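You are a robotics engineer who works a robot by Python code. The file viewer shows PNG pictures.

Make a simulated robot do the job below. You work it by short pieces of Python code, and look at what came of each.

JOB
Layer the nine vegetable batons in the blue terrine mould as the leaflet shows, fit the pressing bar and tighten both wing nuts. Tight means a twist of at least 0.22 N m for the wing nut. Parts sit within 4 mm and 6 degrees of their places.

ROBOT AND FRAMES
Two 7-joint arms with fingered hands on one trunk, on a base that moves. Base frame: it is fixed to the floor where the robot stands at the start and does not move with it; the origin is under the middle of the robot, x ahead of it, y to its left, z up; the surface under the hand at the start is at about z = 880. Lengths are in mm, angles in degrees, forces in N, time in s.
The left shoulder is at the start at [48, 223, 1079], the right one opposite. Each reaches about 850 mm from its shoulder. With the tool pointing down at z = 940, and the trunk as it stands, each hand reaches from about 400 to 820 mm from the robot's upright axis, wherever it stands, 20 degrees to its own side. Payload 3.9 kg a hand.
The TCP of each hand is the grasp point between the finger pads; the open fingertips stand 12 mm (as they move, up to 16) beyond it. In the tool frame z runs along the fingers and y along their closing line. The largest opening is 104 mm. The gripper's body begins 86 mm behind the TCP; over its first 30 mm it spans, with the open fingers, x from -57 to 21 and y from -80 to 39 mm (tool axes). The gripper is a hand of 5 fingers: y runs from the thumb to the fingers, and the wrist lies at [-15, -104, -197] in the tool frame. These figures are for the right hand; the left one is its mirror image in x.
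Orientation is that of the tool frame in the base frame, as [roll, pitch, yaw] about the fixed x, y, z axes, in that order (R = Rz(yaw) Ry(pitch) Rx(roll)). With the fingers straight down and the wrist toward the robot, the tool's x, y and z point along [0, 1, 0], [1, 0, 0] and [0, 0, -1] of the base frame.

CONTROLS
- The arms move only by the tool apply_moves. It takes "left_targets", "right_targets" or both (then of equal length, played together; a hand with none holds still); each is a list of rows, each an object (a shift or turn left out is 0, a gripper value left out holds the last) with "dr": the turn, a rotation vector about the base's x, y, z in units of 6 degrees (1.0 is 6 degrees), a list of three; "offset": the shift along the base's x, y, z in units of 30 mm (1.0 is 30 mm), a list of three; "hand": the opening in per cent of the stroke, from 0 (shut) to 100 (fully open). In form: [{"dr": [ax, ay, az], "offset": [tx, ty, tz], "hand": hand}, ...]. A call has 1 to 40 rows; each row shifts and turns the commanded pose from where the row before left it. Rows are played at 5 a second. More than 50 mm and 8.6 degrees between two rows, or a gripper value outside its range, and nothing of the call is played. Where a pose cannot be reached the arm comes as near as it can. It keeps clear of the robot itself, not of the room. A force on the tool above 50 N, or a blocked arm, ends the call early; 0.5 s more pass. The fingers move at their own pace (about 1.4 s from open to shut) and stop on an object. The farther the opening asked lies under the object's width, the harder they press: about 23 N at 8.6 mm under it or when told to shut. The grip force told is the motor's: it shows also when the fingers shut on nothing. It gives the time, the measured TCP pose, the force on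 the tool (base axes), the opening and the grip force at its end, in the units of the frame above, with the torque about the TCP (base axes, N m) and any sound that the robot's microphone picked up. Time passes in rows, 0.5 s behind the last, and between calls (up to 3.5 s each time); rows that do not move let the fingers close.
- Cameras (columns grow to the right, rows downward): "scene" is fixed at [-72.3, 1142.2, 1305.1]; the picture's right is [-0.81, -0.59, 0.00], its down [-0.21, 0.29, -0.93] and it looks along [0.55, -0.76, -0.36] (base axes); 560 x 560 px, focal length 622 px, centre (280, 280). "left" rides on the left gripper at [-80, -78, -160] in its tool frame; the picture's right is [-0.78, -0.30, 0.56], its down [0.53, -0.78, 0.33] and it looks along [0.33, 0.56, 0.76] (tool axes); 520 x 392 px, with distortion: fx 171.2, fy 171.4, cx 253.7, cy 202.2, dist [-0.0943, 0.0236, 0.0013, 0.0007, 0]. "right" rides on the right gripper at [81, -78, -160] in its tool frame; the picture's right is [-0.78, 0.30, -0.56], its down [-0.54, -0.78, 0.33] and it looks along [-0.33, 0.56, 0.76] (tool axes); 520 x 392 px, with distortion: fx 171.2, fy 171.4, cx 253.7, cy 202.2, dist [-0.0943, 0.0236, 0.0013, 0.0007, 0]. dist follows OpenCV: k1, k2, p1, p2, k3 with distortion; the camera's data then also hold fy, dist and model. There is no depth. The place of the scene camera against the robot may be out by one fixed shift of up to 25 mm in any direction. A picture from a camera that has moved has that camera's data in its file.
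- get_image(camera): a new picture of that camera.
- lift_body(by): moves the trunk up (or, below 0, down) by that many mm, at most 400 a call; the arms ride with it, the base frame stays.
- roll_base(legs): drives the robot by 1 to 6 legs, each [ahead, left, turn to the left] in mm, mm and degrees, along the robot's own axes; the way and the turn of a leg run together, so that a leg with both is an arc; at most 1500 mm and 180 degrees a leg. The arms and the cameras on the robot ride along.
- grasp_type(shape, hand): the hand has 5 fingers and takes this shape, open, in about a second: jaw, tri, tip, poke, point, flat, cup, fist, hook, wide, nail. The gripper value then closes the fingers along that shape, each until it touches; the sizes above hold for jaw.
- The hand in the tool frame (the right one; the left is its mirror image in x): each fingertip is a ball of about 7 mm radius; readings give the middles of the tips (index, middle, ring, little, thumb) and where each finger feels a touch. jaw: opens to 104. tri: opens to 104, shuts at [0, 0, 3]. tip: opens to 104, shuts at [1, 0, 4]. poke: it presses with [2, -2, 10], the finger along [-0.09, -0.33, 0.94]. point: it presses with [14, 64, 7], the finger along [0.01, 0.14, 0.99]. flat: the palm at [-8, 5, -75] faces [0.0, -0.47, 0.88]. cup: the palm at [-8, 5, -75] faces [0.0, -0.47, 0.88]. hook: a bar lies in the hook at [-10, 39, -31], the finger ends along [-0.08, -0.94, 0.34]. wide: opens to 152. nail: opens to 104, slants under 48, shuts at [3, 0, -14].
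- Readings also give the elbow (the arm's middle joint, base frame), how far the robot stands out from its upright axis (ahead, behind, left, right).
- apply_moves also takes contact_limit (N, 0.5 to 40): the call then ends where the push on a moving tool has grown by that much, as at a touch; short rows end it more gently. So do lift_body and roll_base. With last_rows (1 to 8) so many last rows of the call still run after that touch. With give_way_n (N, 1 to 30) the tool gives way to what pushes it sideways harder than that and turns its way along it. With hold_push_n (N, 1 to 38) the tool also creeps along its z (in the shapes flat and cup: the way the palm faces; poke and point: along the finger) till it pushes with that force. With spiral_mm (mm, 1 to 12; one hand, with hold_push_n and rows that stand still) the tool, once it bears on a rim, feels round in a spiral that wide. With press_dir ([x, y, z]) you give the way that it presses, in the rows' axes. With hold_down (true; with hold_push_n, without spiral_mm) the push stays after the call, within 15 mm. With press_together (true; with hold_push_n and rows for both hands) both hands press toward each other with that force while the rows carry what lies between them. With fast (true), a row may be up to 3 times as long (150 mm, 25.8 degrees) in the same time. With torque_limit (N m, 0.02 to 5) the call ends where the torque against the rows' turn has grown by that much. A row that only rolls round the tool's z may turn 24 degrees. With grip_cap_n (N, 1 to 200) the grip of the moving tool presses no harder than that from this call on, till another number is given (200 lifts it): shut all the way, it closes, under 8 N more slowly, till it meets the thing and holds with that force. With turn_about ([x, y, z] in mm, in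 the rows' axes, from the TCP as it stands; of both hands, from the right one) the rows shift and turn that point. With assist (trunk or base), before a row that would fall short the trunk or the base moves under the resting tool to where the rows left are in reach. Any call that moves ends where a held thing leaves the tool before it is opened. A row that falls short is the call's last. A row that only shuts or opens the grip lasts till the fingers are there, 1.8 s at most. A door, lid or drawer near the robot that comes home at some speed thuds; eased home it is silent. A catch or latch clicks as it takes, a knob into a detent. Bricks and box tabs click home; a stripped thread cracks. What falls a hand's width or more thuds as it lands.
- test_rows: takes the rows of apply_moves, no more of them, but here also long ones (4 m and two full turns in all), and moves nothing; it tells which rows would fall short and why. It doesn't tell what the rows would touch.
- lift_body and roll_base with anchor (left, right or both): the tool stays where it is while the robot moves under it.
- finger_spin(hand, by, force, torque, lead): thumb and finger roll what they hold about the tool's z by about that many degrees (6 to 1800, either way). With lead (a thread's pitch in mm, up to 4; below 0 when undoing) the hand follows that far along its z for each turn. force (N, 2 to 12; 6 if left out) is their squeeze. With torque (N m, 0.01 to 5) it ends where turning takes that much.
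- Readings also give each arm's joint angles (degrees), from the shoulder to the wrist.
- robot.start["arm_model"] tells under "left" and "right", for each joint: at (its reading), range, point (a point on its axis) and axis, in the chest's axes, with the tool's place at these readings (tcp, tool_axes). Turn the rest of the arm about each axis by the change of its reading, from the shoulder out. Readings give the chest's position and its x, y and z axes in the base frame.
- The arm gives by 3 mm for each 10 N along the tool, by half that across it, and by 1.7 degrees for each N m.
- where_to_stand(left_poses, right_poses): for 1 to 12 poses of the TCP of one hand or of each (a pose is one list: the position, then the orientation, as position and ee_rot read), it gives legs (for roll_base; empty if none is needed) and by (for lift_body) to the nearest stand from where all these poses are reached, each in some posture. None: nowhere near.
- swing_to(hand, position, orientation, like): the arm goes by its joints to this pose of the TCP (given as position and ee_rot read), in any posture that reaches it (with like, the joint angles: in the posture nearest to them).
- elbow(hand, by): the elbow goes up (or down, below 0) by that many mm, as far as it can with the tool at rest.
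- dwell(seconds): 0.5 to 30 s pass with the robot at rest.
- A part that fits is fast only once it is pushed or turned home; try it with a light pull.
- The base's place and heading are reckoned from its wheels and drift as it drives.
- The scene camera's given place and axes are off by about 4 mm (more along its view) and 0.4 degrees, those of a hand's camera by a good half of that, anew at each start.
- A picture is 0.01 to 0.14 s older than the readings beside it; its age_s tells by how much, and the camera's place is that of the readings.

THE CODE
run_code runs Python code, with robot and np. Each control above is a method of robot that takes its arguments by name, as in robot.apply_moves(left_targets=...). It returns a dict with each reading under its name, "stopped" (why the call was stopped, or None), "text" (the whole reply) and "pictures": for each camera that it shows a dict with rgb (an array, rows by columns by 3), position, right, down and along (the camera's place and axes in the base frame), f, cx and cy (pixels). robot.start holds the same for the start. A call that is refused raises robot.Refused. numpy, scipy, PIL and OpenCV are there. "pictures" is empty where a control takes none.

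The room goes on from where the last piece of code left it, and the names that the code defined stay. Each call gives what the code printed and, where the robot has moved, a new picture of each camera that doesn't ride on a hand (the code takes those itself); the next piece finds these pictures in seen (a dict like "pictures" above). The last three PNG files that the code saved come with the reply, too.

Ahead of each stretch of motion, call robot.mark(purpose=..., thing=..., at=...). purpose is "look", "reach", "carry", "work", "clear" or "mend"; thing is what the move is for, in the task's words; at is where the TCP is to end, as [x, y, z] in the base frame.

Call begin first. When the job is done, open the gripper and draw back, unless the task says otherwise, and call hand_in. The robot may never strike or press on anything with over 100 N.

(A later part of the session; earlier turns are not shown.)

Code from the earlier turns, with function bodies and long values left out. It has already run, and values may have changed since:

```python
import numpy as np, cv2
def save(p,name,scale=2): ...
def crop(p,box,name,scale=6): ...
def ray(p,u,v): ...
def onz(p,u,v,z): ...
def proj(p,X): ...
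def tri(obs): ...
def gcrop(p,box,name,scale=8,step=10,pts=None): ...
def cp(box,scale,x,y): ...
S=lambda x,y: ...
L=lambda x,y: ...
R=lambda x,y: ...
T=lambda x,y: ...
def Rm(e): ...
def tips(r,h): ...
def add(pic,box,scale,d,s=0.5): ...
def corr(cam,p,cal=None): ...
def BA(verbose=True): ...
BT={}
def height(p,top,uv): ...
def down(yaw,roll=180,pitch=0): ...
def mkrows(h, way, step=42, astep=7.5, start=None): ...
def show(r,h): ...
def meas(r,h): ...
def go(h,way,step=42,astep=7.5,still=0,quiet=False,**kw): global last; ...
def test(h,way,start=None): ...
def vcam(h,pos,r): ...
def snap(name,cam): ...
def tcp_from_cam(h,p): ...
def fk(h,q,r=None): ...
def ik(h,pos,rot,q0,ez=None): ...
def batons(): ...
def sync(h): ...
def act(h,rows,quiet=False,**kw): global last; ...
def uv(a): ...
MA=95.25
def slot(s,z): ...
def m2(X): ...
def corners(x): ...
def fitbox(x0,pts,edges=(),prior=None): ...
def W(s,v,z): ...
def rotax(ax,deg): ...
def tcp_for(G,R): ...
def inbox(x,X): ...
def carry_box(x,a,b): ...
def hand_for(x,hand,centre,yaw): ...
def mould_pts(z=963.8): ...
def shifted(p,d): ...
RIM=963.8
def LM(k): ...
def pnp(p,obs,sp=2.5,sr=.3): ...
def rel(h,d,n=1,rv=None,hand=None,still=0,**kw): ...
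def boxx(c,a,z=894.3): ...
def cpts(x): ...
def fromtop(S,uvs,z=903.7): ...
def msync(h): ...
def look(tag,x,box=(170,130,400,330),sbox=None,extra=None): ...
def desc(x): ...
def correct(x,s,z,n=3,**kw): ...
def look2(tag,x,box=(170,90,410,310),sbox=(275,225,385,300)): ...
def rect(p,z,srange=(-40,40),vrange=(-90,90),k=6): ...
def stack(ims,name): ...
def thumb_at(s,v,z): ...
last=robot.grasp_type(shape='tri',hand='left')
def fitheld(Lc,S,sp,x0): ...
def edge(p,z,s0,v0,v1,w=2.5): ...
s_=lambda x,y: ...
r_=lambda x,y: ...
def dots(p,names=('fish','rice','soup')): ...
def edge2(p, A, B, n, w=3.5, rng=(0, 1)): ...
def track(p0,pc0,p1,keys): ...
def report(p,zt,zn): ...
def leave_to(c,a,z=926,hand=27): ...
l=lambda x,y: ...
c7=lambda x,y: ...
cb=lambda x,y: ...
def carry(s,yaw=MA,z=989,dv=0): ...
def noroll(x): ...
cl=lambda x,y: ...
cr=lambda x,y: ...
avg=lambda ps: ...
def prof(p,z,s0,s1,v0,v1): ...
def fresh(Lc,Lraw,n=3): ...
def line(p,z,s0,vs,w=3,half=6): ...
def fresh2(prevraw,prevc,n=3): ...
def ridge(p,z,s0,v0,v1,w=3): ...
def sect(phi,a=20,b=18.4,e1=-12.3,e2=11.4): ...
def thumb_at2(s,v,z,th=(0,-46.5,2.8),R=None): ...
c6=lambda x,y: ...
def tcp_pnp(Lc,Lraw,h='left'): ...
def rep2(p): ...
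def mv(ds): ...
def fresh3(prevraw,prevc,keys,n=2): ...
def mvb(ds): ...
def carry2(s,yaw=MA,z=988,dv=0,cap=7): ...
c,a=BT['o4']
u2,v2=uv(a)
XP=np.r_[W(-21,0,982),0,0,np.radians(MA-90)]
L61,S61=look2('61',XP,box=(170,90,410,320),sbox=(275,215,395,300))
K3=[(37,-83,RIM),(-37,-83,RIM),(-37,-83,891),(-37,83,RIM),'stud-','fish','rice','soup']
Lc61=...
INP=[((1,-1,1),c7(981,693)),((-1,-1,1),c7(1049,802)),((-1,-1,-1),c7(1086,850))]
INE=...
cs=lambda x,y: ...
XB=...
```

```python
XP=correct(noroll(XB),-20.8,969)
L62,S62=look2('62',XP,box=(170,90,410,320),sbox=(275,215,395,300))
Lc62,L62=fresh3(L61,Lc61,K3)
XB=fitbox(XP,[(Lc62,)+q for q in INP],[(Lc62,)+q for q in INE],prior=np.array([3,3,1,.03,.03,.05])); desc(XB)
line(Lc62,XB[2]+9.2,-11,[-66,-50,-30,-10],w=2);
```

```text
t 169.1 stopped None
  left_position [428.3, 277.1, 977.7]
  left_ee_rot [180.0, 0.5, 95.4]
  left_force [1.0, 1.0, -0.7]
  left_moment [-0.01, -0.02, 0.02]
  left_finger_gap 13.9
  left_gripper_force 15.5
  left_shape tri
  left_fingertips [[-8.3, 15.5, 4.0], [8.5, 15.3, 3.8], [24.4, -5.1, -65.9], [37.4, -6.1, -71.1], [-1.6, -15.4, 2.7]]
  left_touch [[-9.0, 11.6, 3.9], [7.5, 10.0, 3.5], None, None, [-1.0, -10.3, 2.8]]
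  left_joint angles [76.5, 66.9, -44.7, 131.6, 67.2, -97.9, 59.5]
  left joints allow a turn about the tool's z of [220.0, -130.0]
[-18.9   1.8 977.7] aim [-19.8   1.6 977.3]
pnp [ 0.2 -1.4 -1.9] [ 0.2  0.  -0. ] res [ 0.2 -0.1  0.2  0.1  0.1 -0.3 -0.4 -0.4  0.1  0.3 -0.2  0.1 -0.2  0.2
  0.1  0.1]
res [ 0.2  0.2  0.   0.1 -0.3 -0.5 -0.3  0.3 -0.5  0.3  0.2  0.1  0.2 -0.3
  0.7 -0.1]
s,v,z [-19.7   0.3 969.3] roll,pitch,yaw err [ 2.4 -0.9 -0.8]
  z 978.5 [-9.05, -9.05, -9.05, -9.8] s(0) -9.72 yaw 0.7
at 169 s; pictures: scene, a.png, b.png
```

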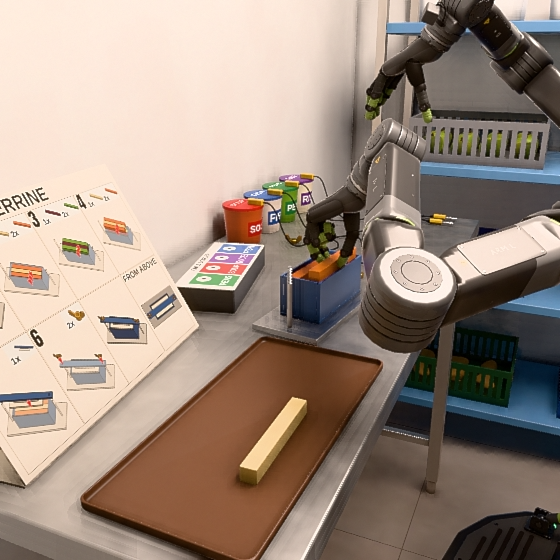

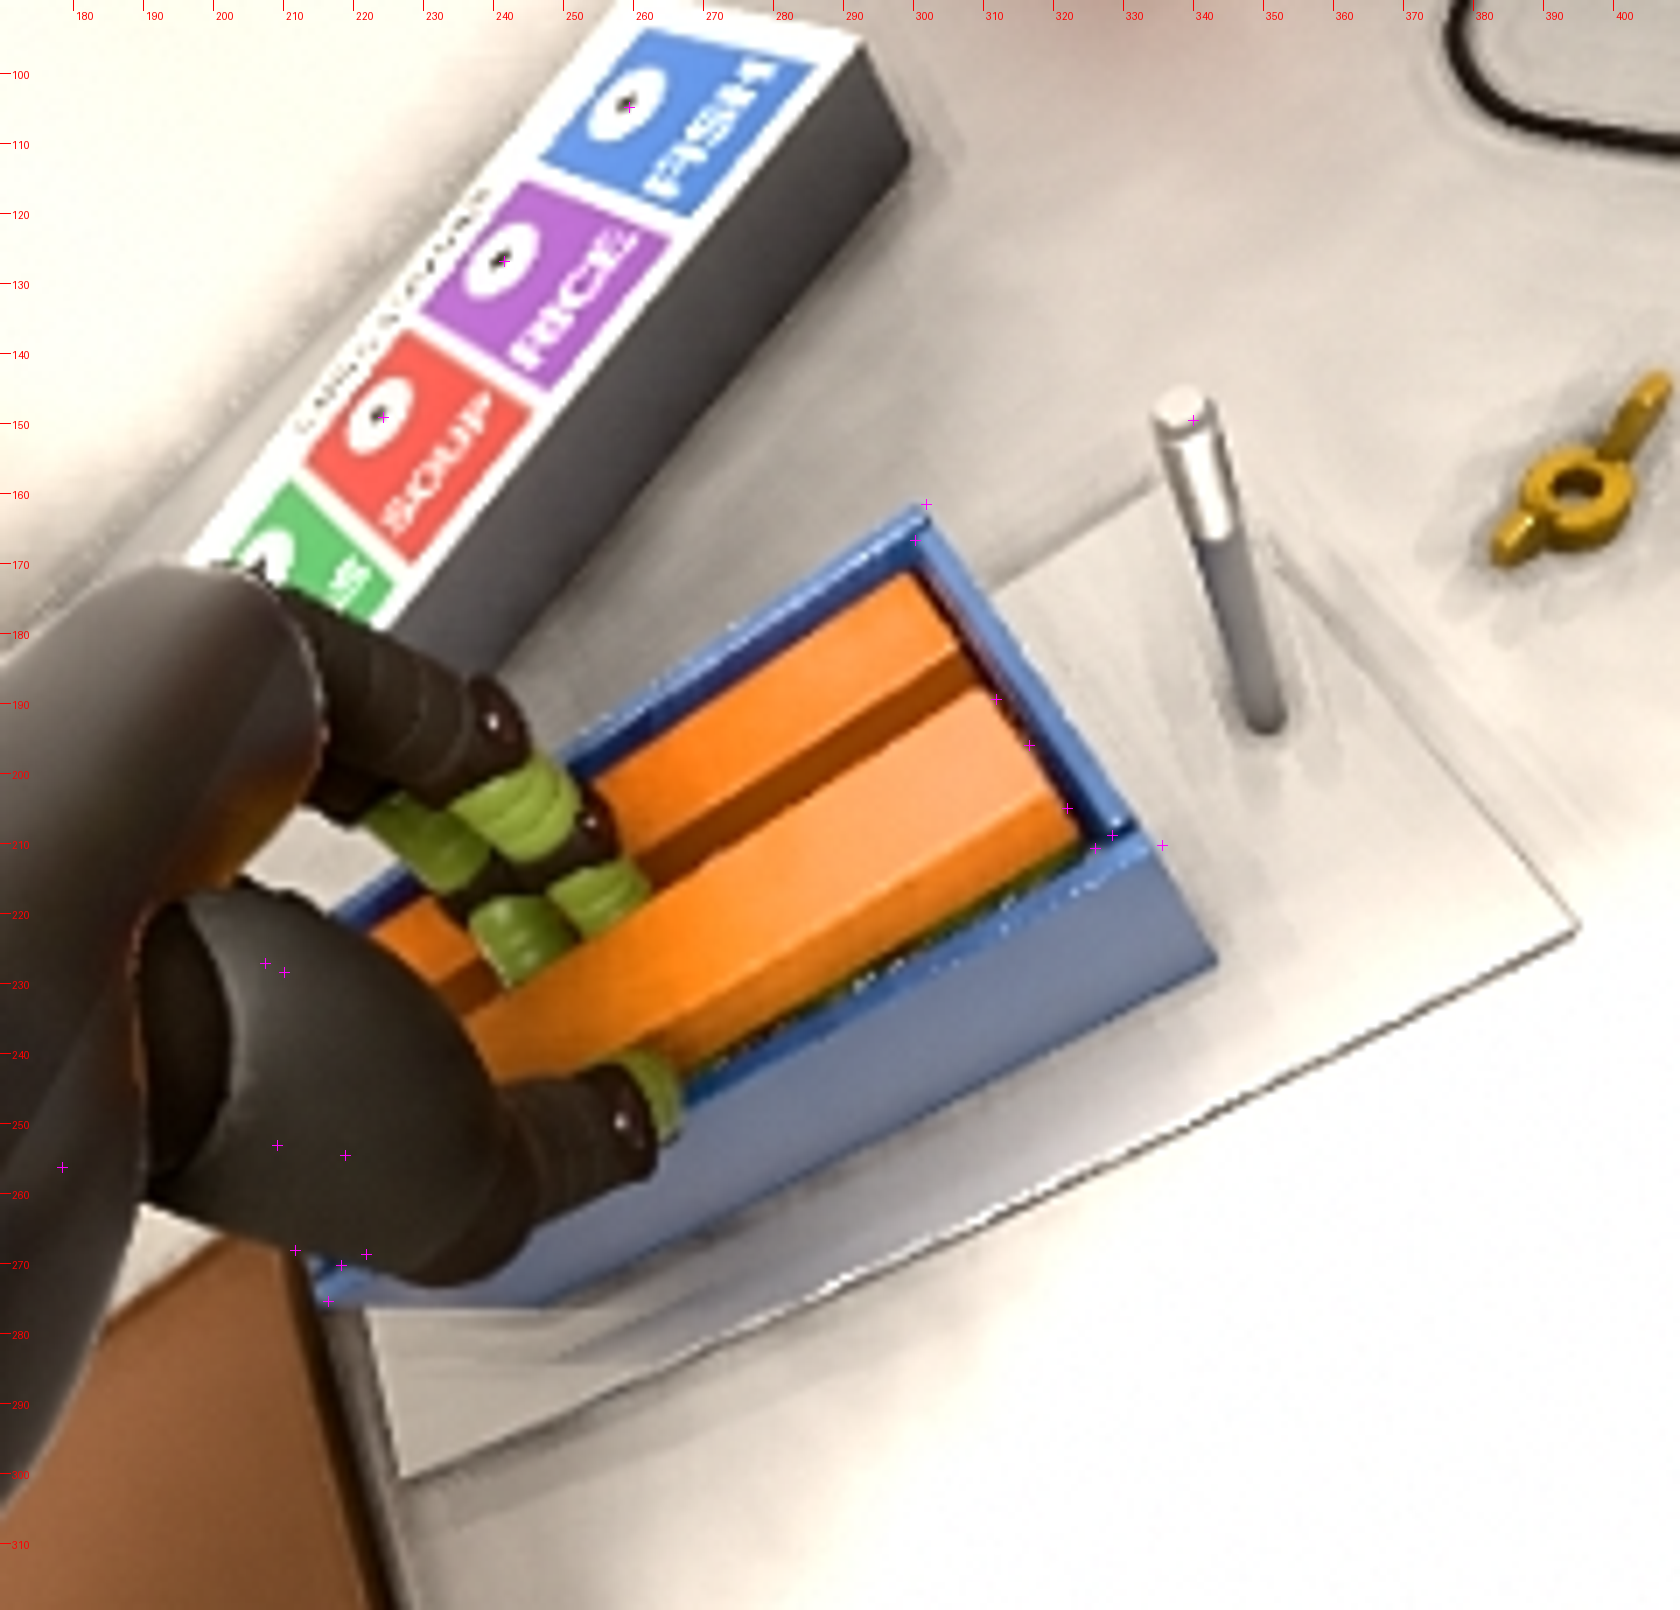

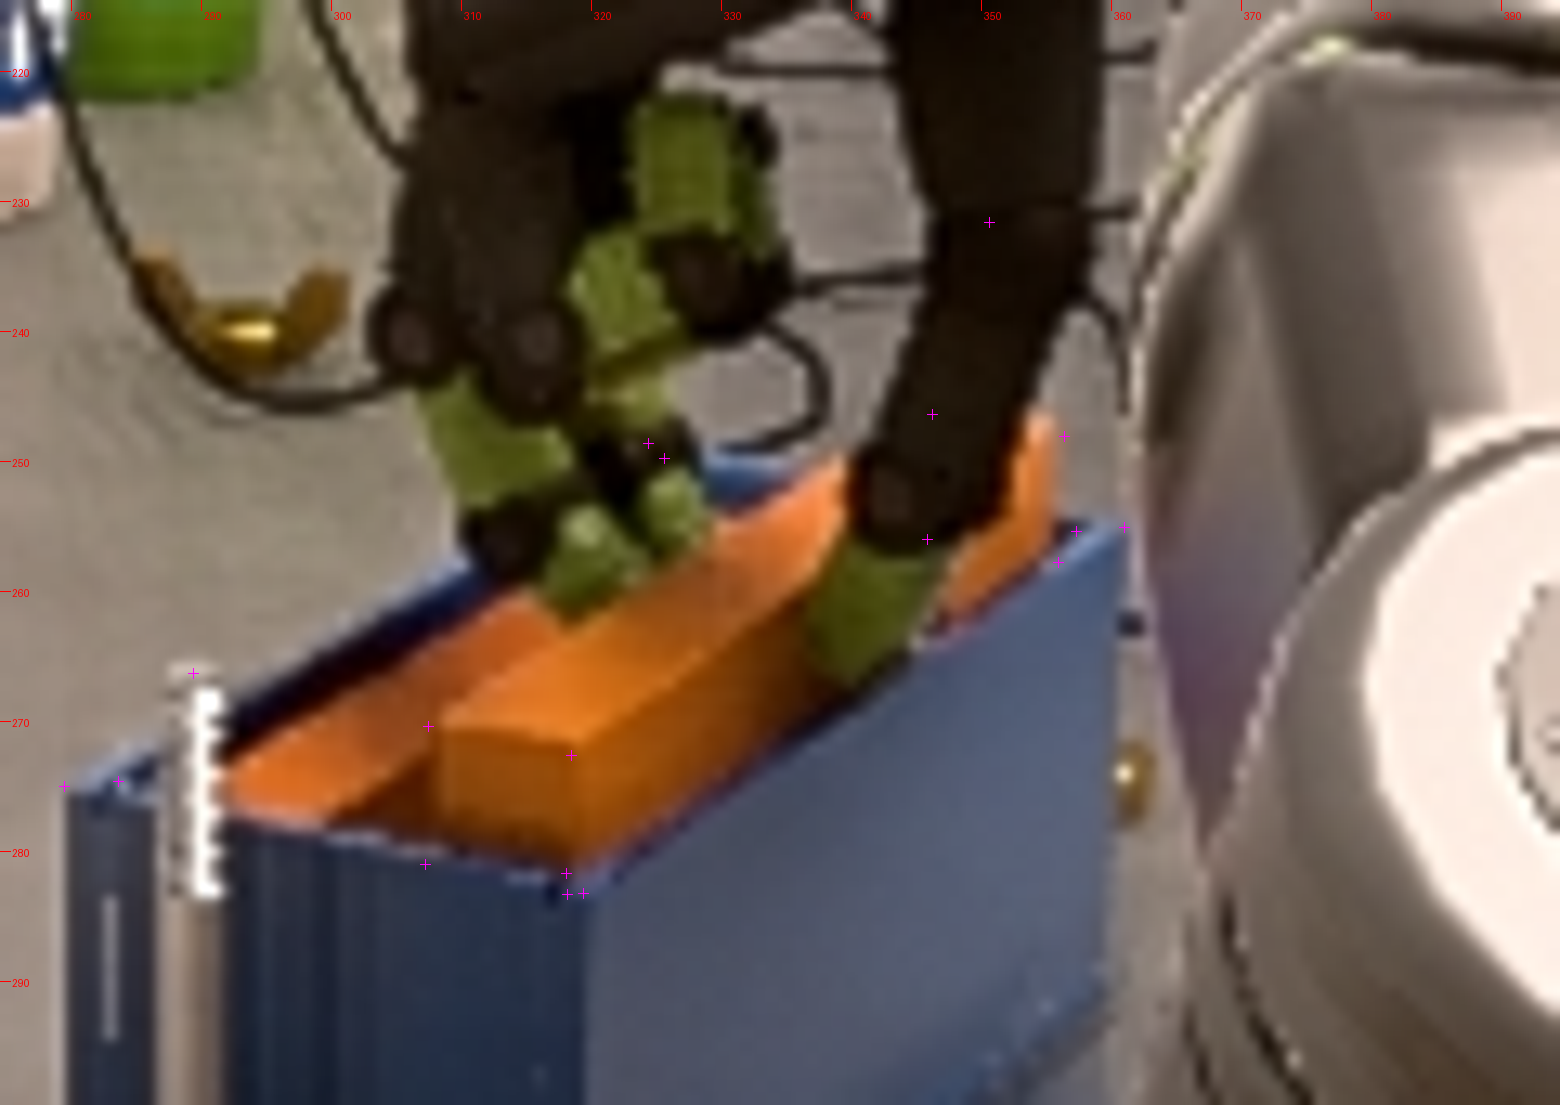

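```python
robot.mark(purpose='clear',thing='orange baton',at=last['left_position'])
act('left',[{'hand':28}])
Lc63,L63=fresh3(L62,Lc62,K3); R63=snap('R63','right')
gcrop(Lc63,(170,140,410,320),'a.png',6); stack([rect(Lc63,955.5),rect(R63,955.5)],'b.png')
for p in (Lc63,R63): line(p,955.5,32,[-66,-50,-30],w=2); line(p,955.5,-11,[-66,-45,-20,5],w=3)
```

```text
t 170.8 stopped None
  left_position [428.2, 277.1, 978.1]
  left_ee_rot [180.0, 0.5, 95.4]
  left_force [0.4, -0.4, 0.1]
  left_mean force [0.19, 0.0, -0.3]
  left_moment [0.03, 0.02, -0.02]
  left_finger_gap 26.8
  left_gripper_force 0.1
  left_shape tri
  left_fingertips [[-8.9, 21.0, 3.8], [8.1, 20.8, 4.6], [25.1, -7.7, -56.7], [35.9, -7.6, -62.7], [-0.2, -22.8, 3.3]]
  left_joint angles [76.6, 66.9, -44.7, 131.6, 67.2, -97.9, 59.5]
  left joints allow a turn about the tool's z of [220.0, -130.0]
pnp [-0.1 -0.9 -1.5] [ 0.  0. -0.] res [ 0.  -0.   0.1  0.  -0.2 -0.1  0.   0.   0.   0.1  0.   0.  -0.  -0.1]
  z 955.5 [32.3, 32.45, 32.65] s(0) 32.94 yaw -0.56
  z 955.5 [-8.9, -9.2, -9.45, -9.7] s(0) -9.66 yaw 0.64
  z 955.5 [30.6, 30.6, 30.6] s(0) 30.6 yaw -0.0
  z 955.5 [-10.25, -10.6, -10.75, -11.15] s(0) -11.06 yaw 0.68
at 171 s; pictures: scene, a.png, b.png
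```

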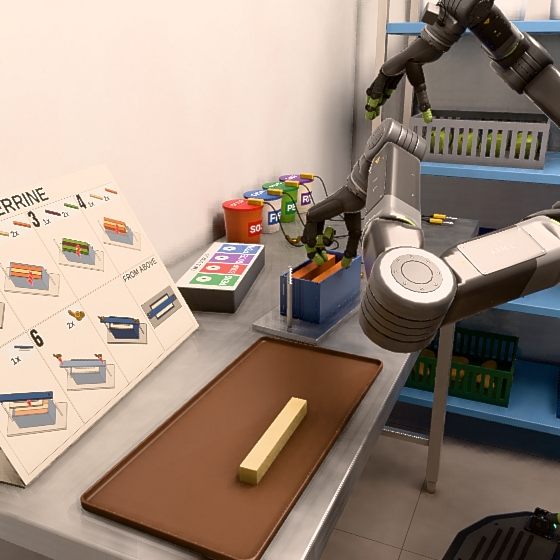

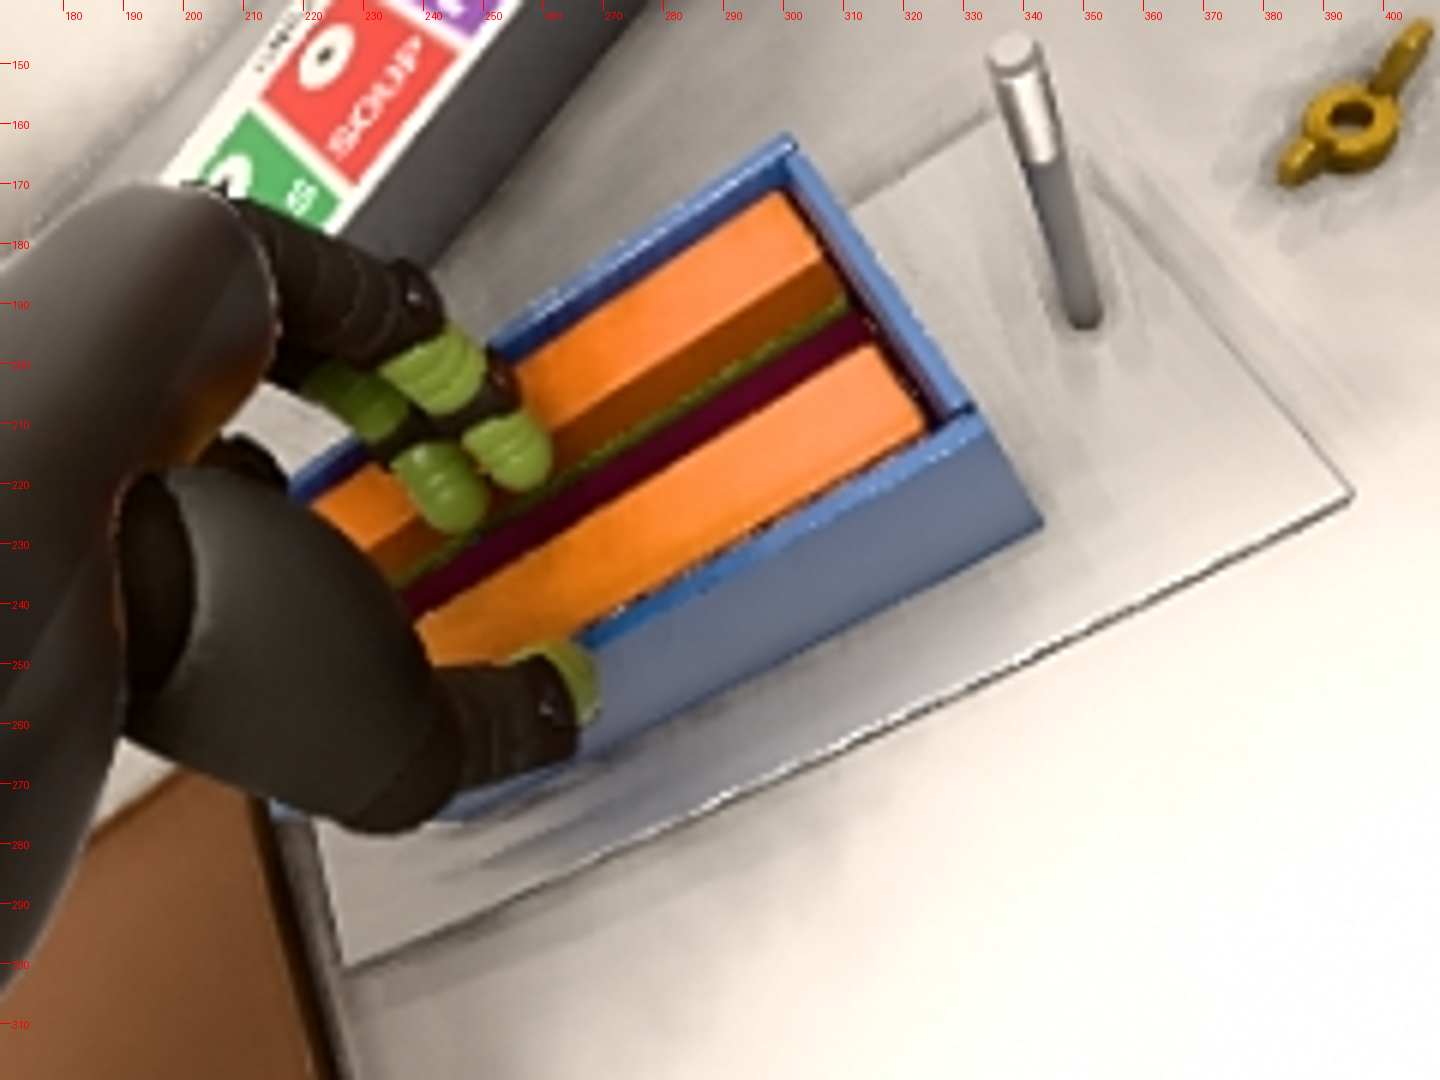

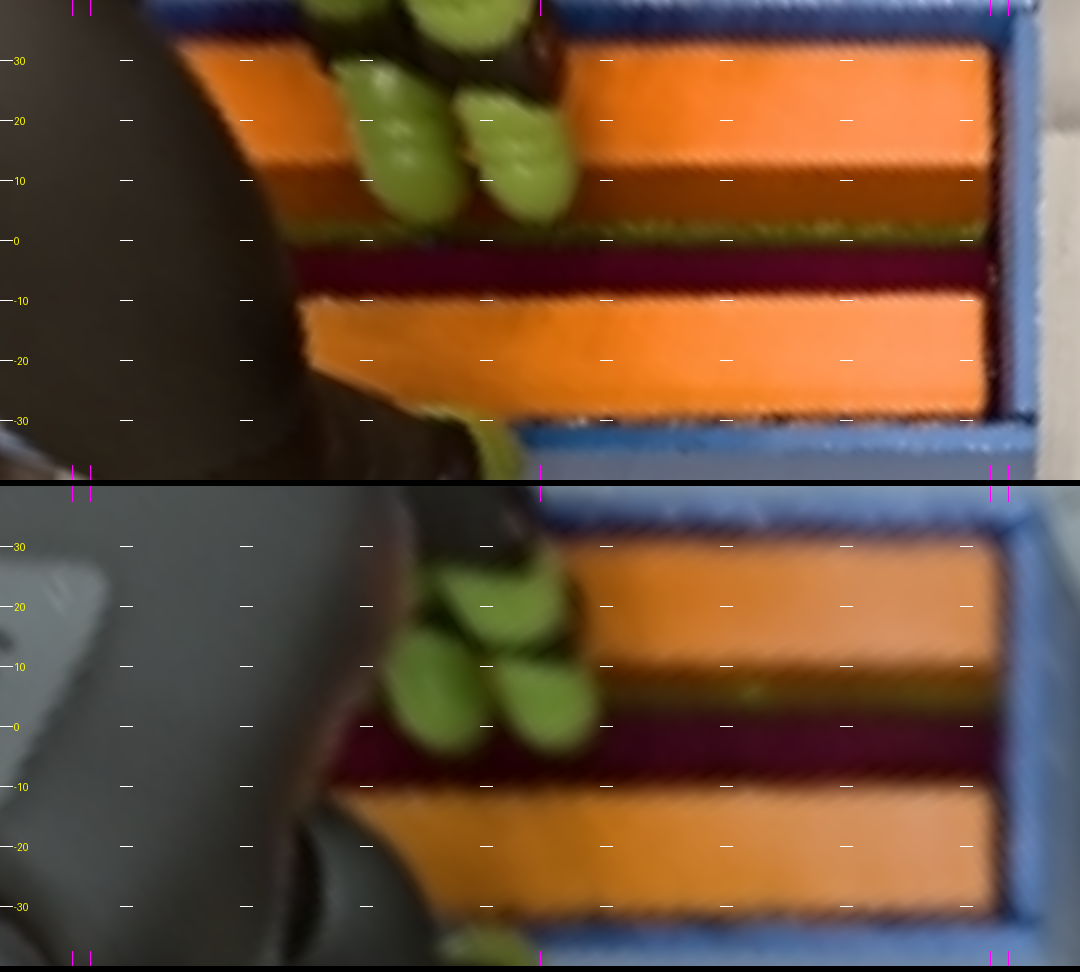

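```python
robot.mark(purpose='work',thing='orange baton',at=W(-42,-6,956).tolist())
rows=mv([(-7,-3,0),(-7,-3,-4),(-1.5,-2,-9),(0,0,-8.5),(-3,0,0),(-3,0,0),(-2.5,0,0)]); rows[0]['hand']=55
act('left',rows,contact_limit=3)
print([m2(t) for t in tips(last,'left')[[0,1,4]]])
Lc64,L64=fresh3(L63,Lc63,K3); R64=snap('R64','right')
stack([rect(Lc64,955.5),rect(R64,955.5)],'b.png')
for p in (Lc64,R64): line(p,955.5,32,[-66,-50,-30],w=2); line(p,955.5,-11,[-66,-50,-35],w=3)
```

```text
t 172.9 stopped stopped in row 5 (left hand): the force on the tool changed by as much as was asked; the commanded pose now lies on the row's line, as far along as the tool got
  left_position [413.5, 266.3, 958.9]
  left_ee_rot [179.9, 0.6, 95.3]
  left_force [-1.9, -0.7, 0.1]
  left_moment [0.04, -0.04, 0.01]
  left_finger_gap 57.5
  left_gripper_force 0.1
  left_shape tri
  left_fingertips [[-8.8, 35.0, 4.2], [8.7, 35.4, 4.1], [25.1, -7.2, -54.7], [35.9, -7.6, -62.7], [0.2, -36.6, 2.3]]
  left_touch [None, [8.8, 48.3, 0.8], None, None, None]
  left_joint angles [73.8, 67.8, -45.4, 135.8, 65.3, -96.9, 63.0]
  left joints allow a turn about the tool's z of [230.0, -120.0]
  stopped in row 5 (left hand) the force on the tool changed by as much as was asked; the commanded pose now lies on the row's line, as far along as the tool got
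[array([  0.4, -16.4, 954.9]), array([  0.8,   1.1, 954.8]), array([-71.2,  -7.4, 956.5])]
pnp [-1.7 -1.7 -1.4] [-0.2 -0.  -0.1] res [-0.9  0.   0.7 -0.2  0.4  0.2 -0.1  0.1 -0.1 -0.  -0.  -0.2]
  z 955.5 [32.75, 32.75, 32.75] s(0) 32.75 yaw -0.0
  z 955.5 [-8.65, -8.85, -9.0] s(0) -9.4 yaw 0.65
  z 955.5 [30.55, 30.5, 33.95] s(0) 36.42 yaw -5.59
  z 955.5 [-10.2, -10.45, -10.5] s(0) -10.87 yaw 0.56
at 173 s; pictures: scene, b.png
```

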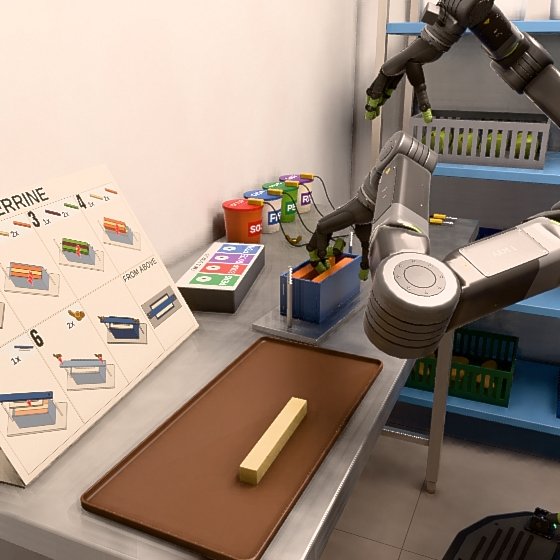

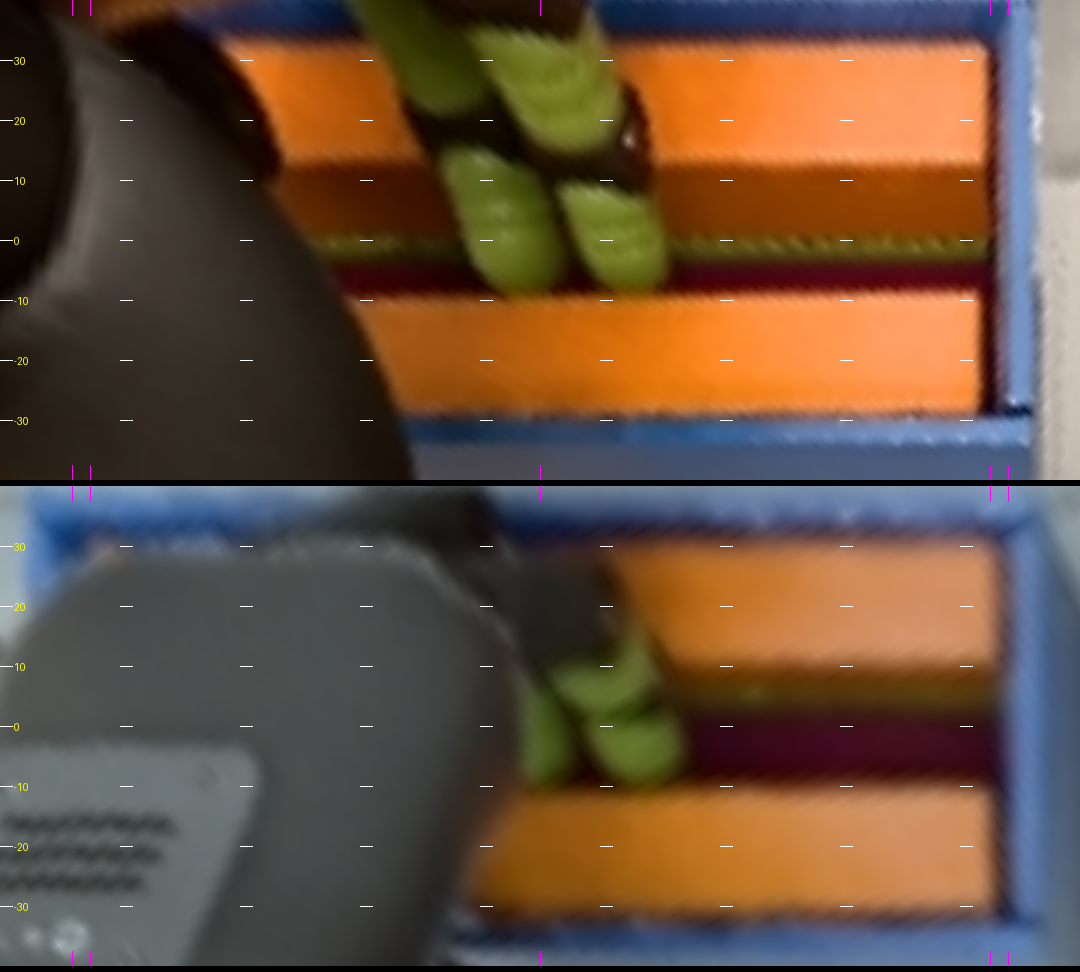

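```python
act('left',mv([(-3,0,-.7),(-3,0,-.5),(-2.5,0,0)]),contact_limit=4.5)
print([m2(t) for t in tips(last,'left')[[0,1,4]]])
Lc65,L65=fresh3(L64,Lc64,K3); R65=snap('R65','right')
stack([rect(Lc65,955.5),rect(R65,955.5)],'b.png')
for p in (Lc65,R65): line(p,955.5,32,[-66,-50,-35],w=2); line(p,955.5,-11,[-66,-50,-35],w=3)
```

```text
t 174.0 stopped None
  left_position [404.8, 265.7, 958.5]
  left_ee_rot [179.9, 0.5, 95.5]
  left_force [3.1, 1.2, 0.6]
  left_moment [-0.02, -0.02, -0.01]
  left_finger_gap 61.0
  left_gripper_force 0.1
  left_shape tri
  left_fingertips [[-8.7, 36.9, 4.3], [9.2, 38.2, 3.6], [25.1, -7.2, -54.7], [35.9, -7.6, -62.7], [0.2, -36.6, 2.3]]
  left_touch [[-9.2, 32.7, 3.8], [9.5, 32.4, 3.9], None, None, None]
  left_joint angles [73.7, 68.4, -45.0, 137.5, 65.8, -97.3, 64.2]
  left joints allow a turn about the tool's z of [230.0, -120.0]
[array([ -6.4, -15.9, 954.3]), array([ -5.2,   2. , 954.9]), array([-80. ,  -7.3, 956.1])]
pnp [-0.3 -0.2 -1.4] [ 0.3  0.1 -0.2] res [-0.1  0.1  0.2  0.3  0.5  0.  -0.5 -4.4  0.1  0.1 -0.2 -0.1 -0.2  0.1
 -0.1  0.4]
  z 955.5 [33.25, 33.45, 33.5] s(0) 33.81 yaw -0.46
  z 955.5 [-10.35, -10.15, -10.05] s(0) -9.69 yaw -0.56
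  z 955.5 [30.95, 30.9, 30.95] s(0) 30.93 yaw 0.0
  z 955.5 [-12.05, -11.95, -12.05] s(0) -12.01 yaw -0.0
at 174 s; pictures: scene, b.png
```

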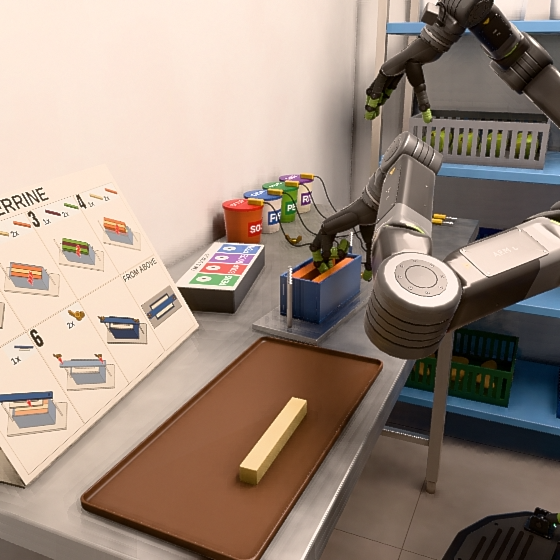

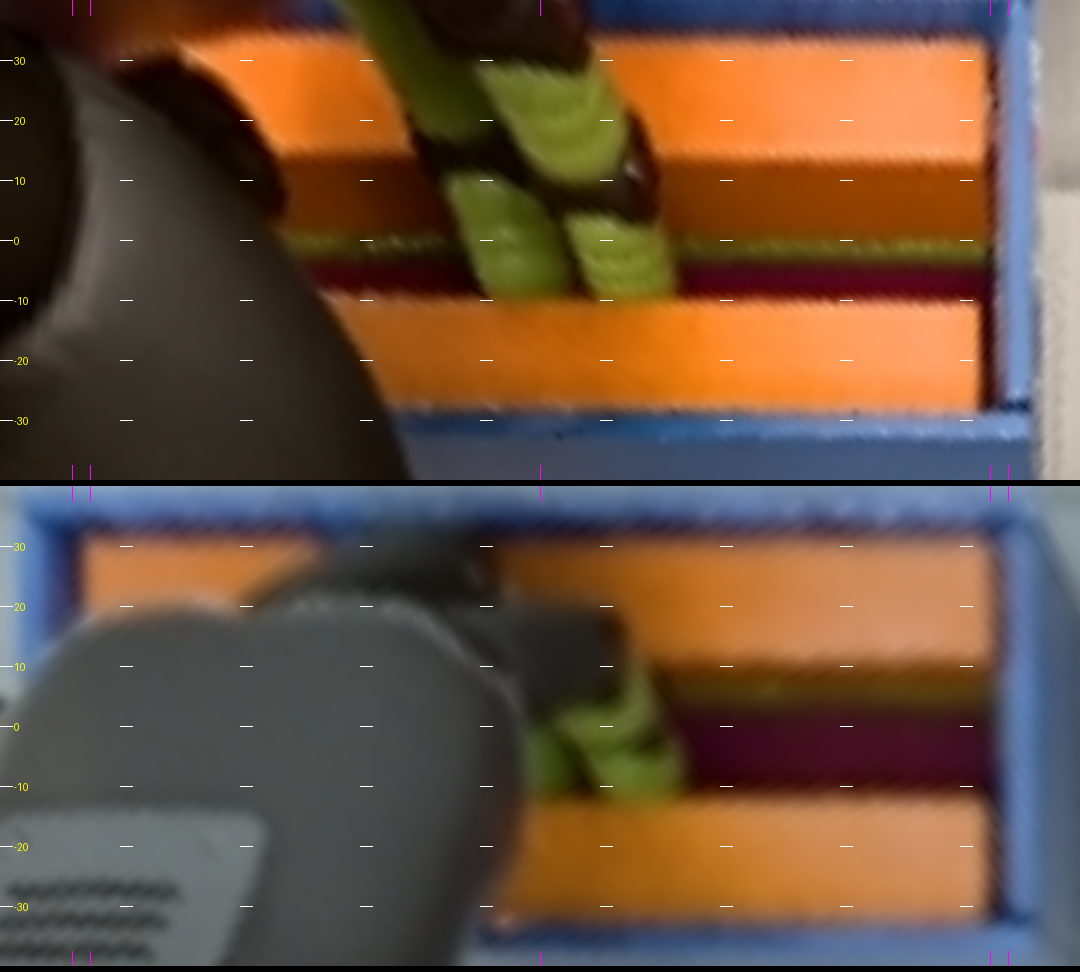

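```python
c,a=BT['y1']; u2,v2=uv(a); G=c.copy()
robot.mark(purpose='reach',thing='yellow baton',at=[G[0],G[1],902])
p0=msync('left')[0]
way=[(p0+[5,0,12],None,None,15),(p0+[4,14,48],None,None,40),(W(-50,130,1030),down(a-2),28),([G[0]+25,G[1]-100,1000],down(a)),([G[0]+2,G[1]-10,955],down(a)),([G[0],G[1],921],down(a),28,20)]
go('left',way,still=2)
L66,S66=look('66',boxx(c,a,894.5),box=(190,130,420,330),sbox=(190,370,350,510))
print([np.round([(t-c)@u2,(t-c)@v2,t[2]],1) for t in tips(last,'left')[[0,1,4]]])
```

```text
t 178.7 stopped None
  left_position [273.5, 654.6, 918.7]
  left_ee_rot [180.0, 0.0, 102.5]
  left_force [0.1, -0.6, 1.1]
  left_mean force [0.11, -0.21, -0.2]
  left_moment [0.0, 0.02, 0.04]
  left_finger_gap 27.1
  left_gripper_force 0.1
  left_shape tri
  left_fingertips [[-7.1, 22.0, 4.0], [8.7, 20.9, 4.1], [25.1, -7.2, -54.7], [35.9, -7.6, -62.7], [0.3, -21.7, 3.3]]
  left_joint angles [85.4, 121.8, -79.1, 99.3, 103.1, -53.2, -11.8]
  left joints allow a turn about the tool's z of [90.0, -120.0]
  rows 18 cmd [273.4 653.8 921. ] err [ 0.1  0.8 -2.3]
cam tcp [273.1 654.8 918.2] elbow [-102.1, 514.9, 1119.2]
sbox (190, 370, 350, 510)
[array([ 22.2,  -6.5, 914.7]), array([ 21.2,   9.3, 914.6]), array([-21.4,   1.1, 915.4])]
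at 179 s; pictures: scene, a.png, b.png
```

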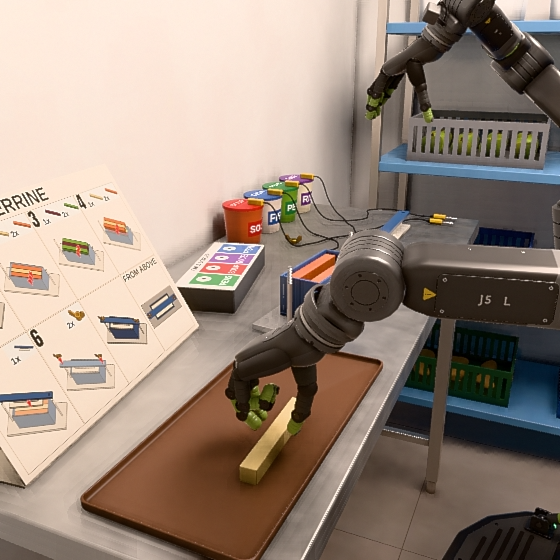

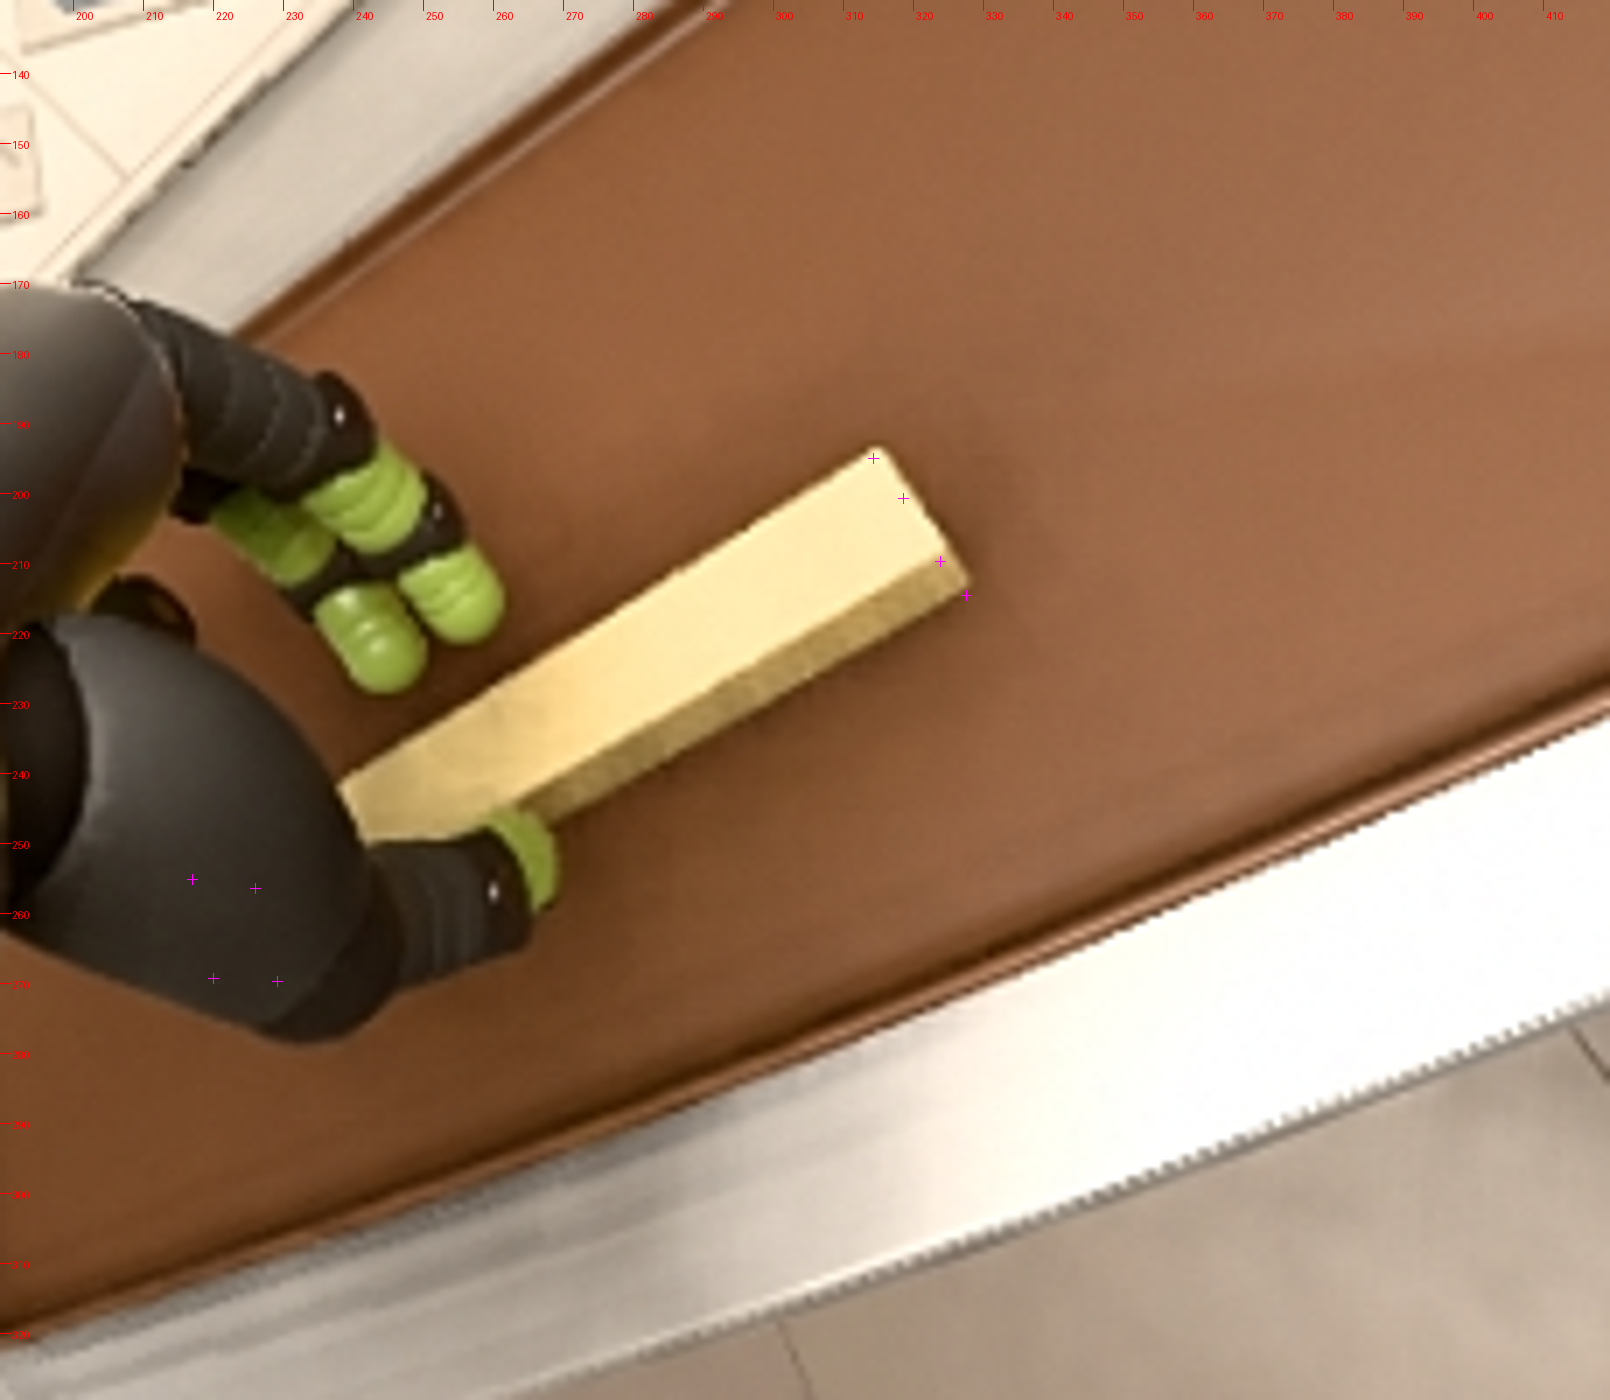

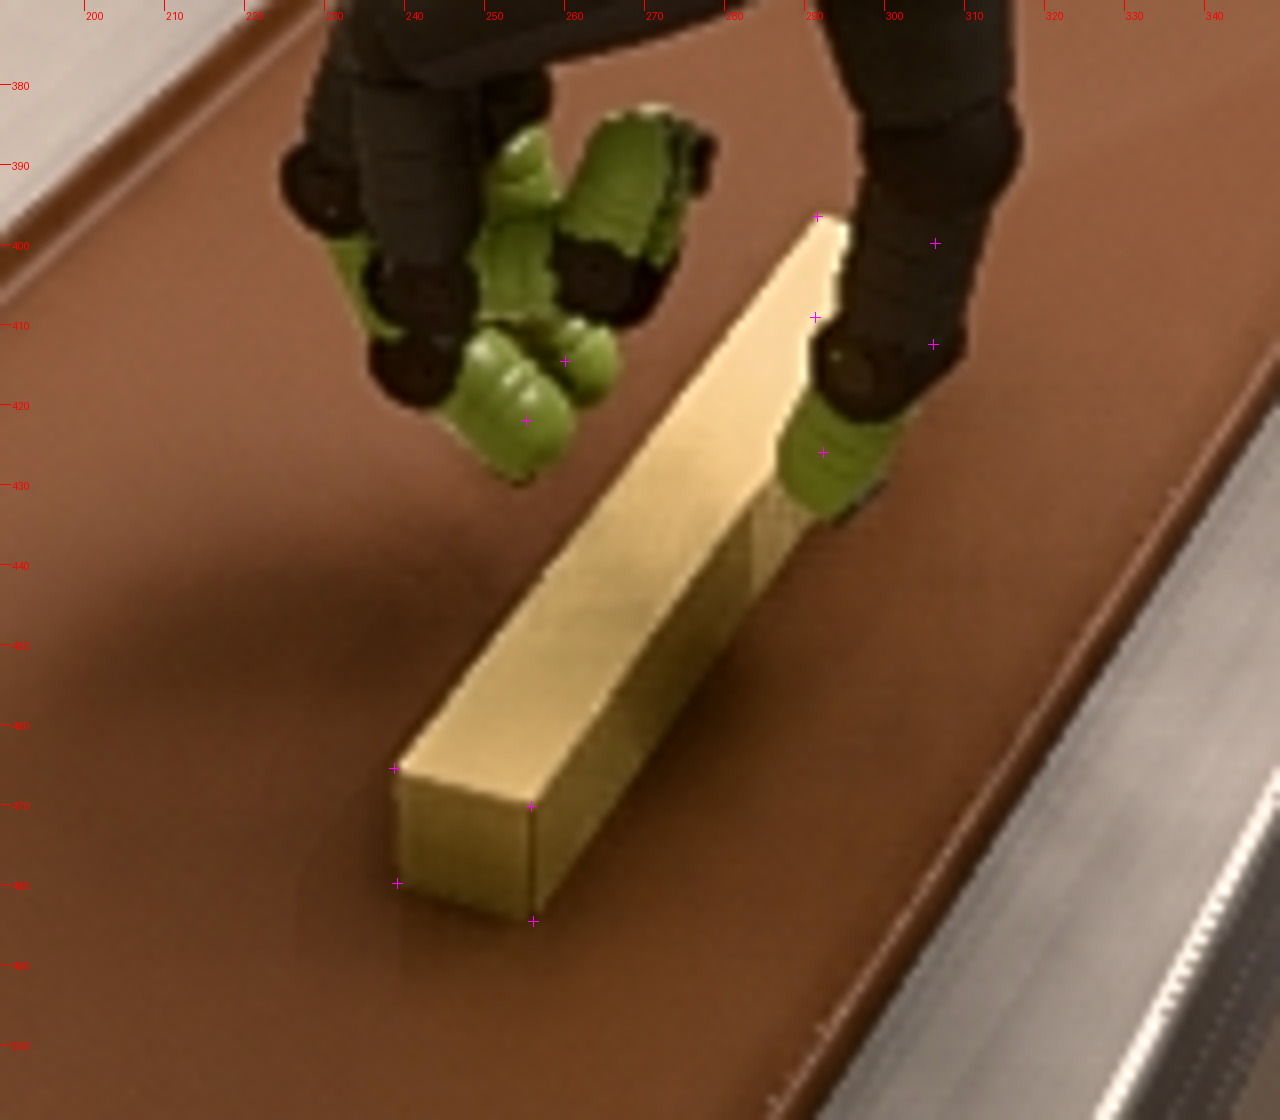

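```python
act('left',mvb([(.8,-2.3,-10),(0,0,-7.3)]),contact_limit=4,quiet=True)
print(last['stopped'],[np.round([(t-c)@u2,(t-c)@v2,t[2]],1) for t in tips(last,'left')[[0,1,4]]])
if last['stopped'] is None and last['left_position'][2]<903.5: act('left',[{'hand':0}],grip_cap_n=15)
L67,S67=look('67',boxx(c,a,894.5),box=(190,130,420,330),sbox=(190,370,350,510))
```

```text
None [array([ 23.1, -10.1, 898. ]), array([ 22.1,   5.7, 897.9]), array([-20.6,  -2.4, 898.7])]
t 181.0 stopped None
  left_position [275.5, 651.5, 901.6]
  left_ee_rot [180.0, 0.0, 102.4]
  left_force [0.2, -0.5, 0.2]
  left_mean force [0.05, -0.34, 0.22]
  left_moment [-0.02, 0.0, -0.01]
  left_finger_gap 16.0
  left_gripper_force 14.4
  left_shape tri
  left_fingertips [[-8.8, 16.0, 4.0], [9.1, 16.2, 4.1], [24.8, -7.0, -59.6], [36.4, -7.6, -65.9], [0.2, -14.5, 1.8]]
  left_touch [[-8.0, 11.2, 3.8], [9.4, 10.3, 2.9], None, None, [0.1, -8.8, 3.3]]
  left_joint angles [85.3, 121.7, -82.1, 100.3, 102.3, -50.0, -11.3]
  left joints allow a turn about the tool's z of [100.0, -120.0]
cam tcp [274.2 651.8 899.7] elbow [-104.5, 510.6, 1116.4]
sbox (190, 370, 350, 510)
at 181 s; pictures: scene, a.png, b.png
```

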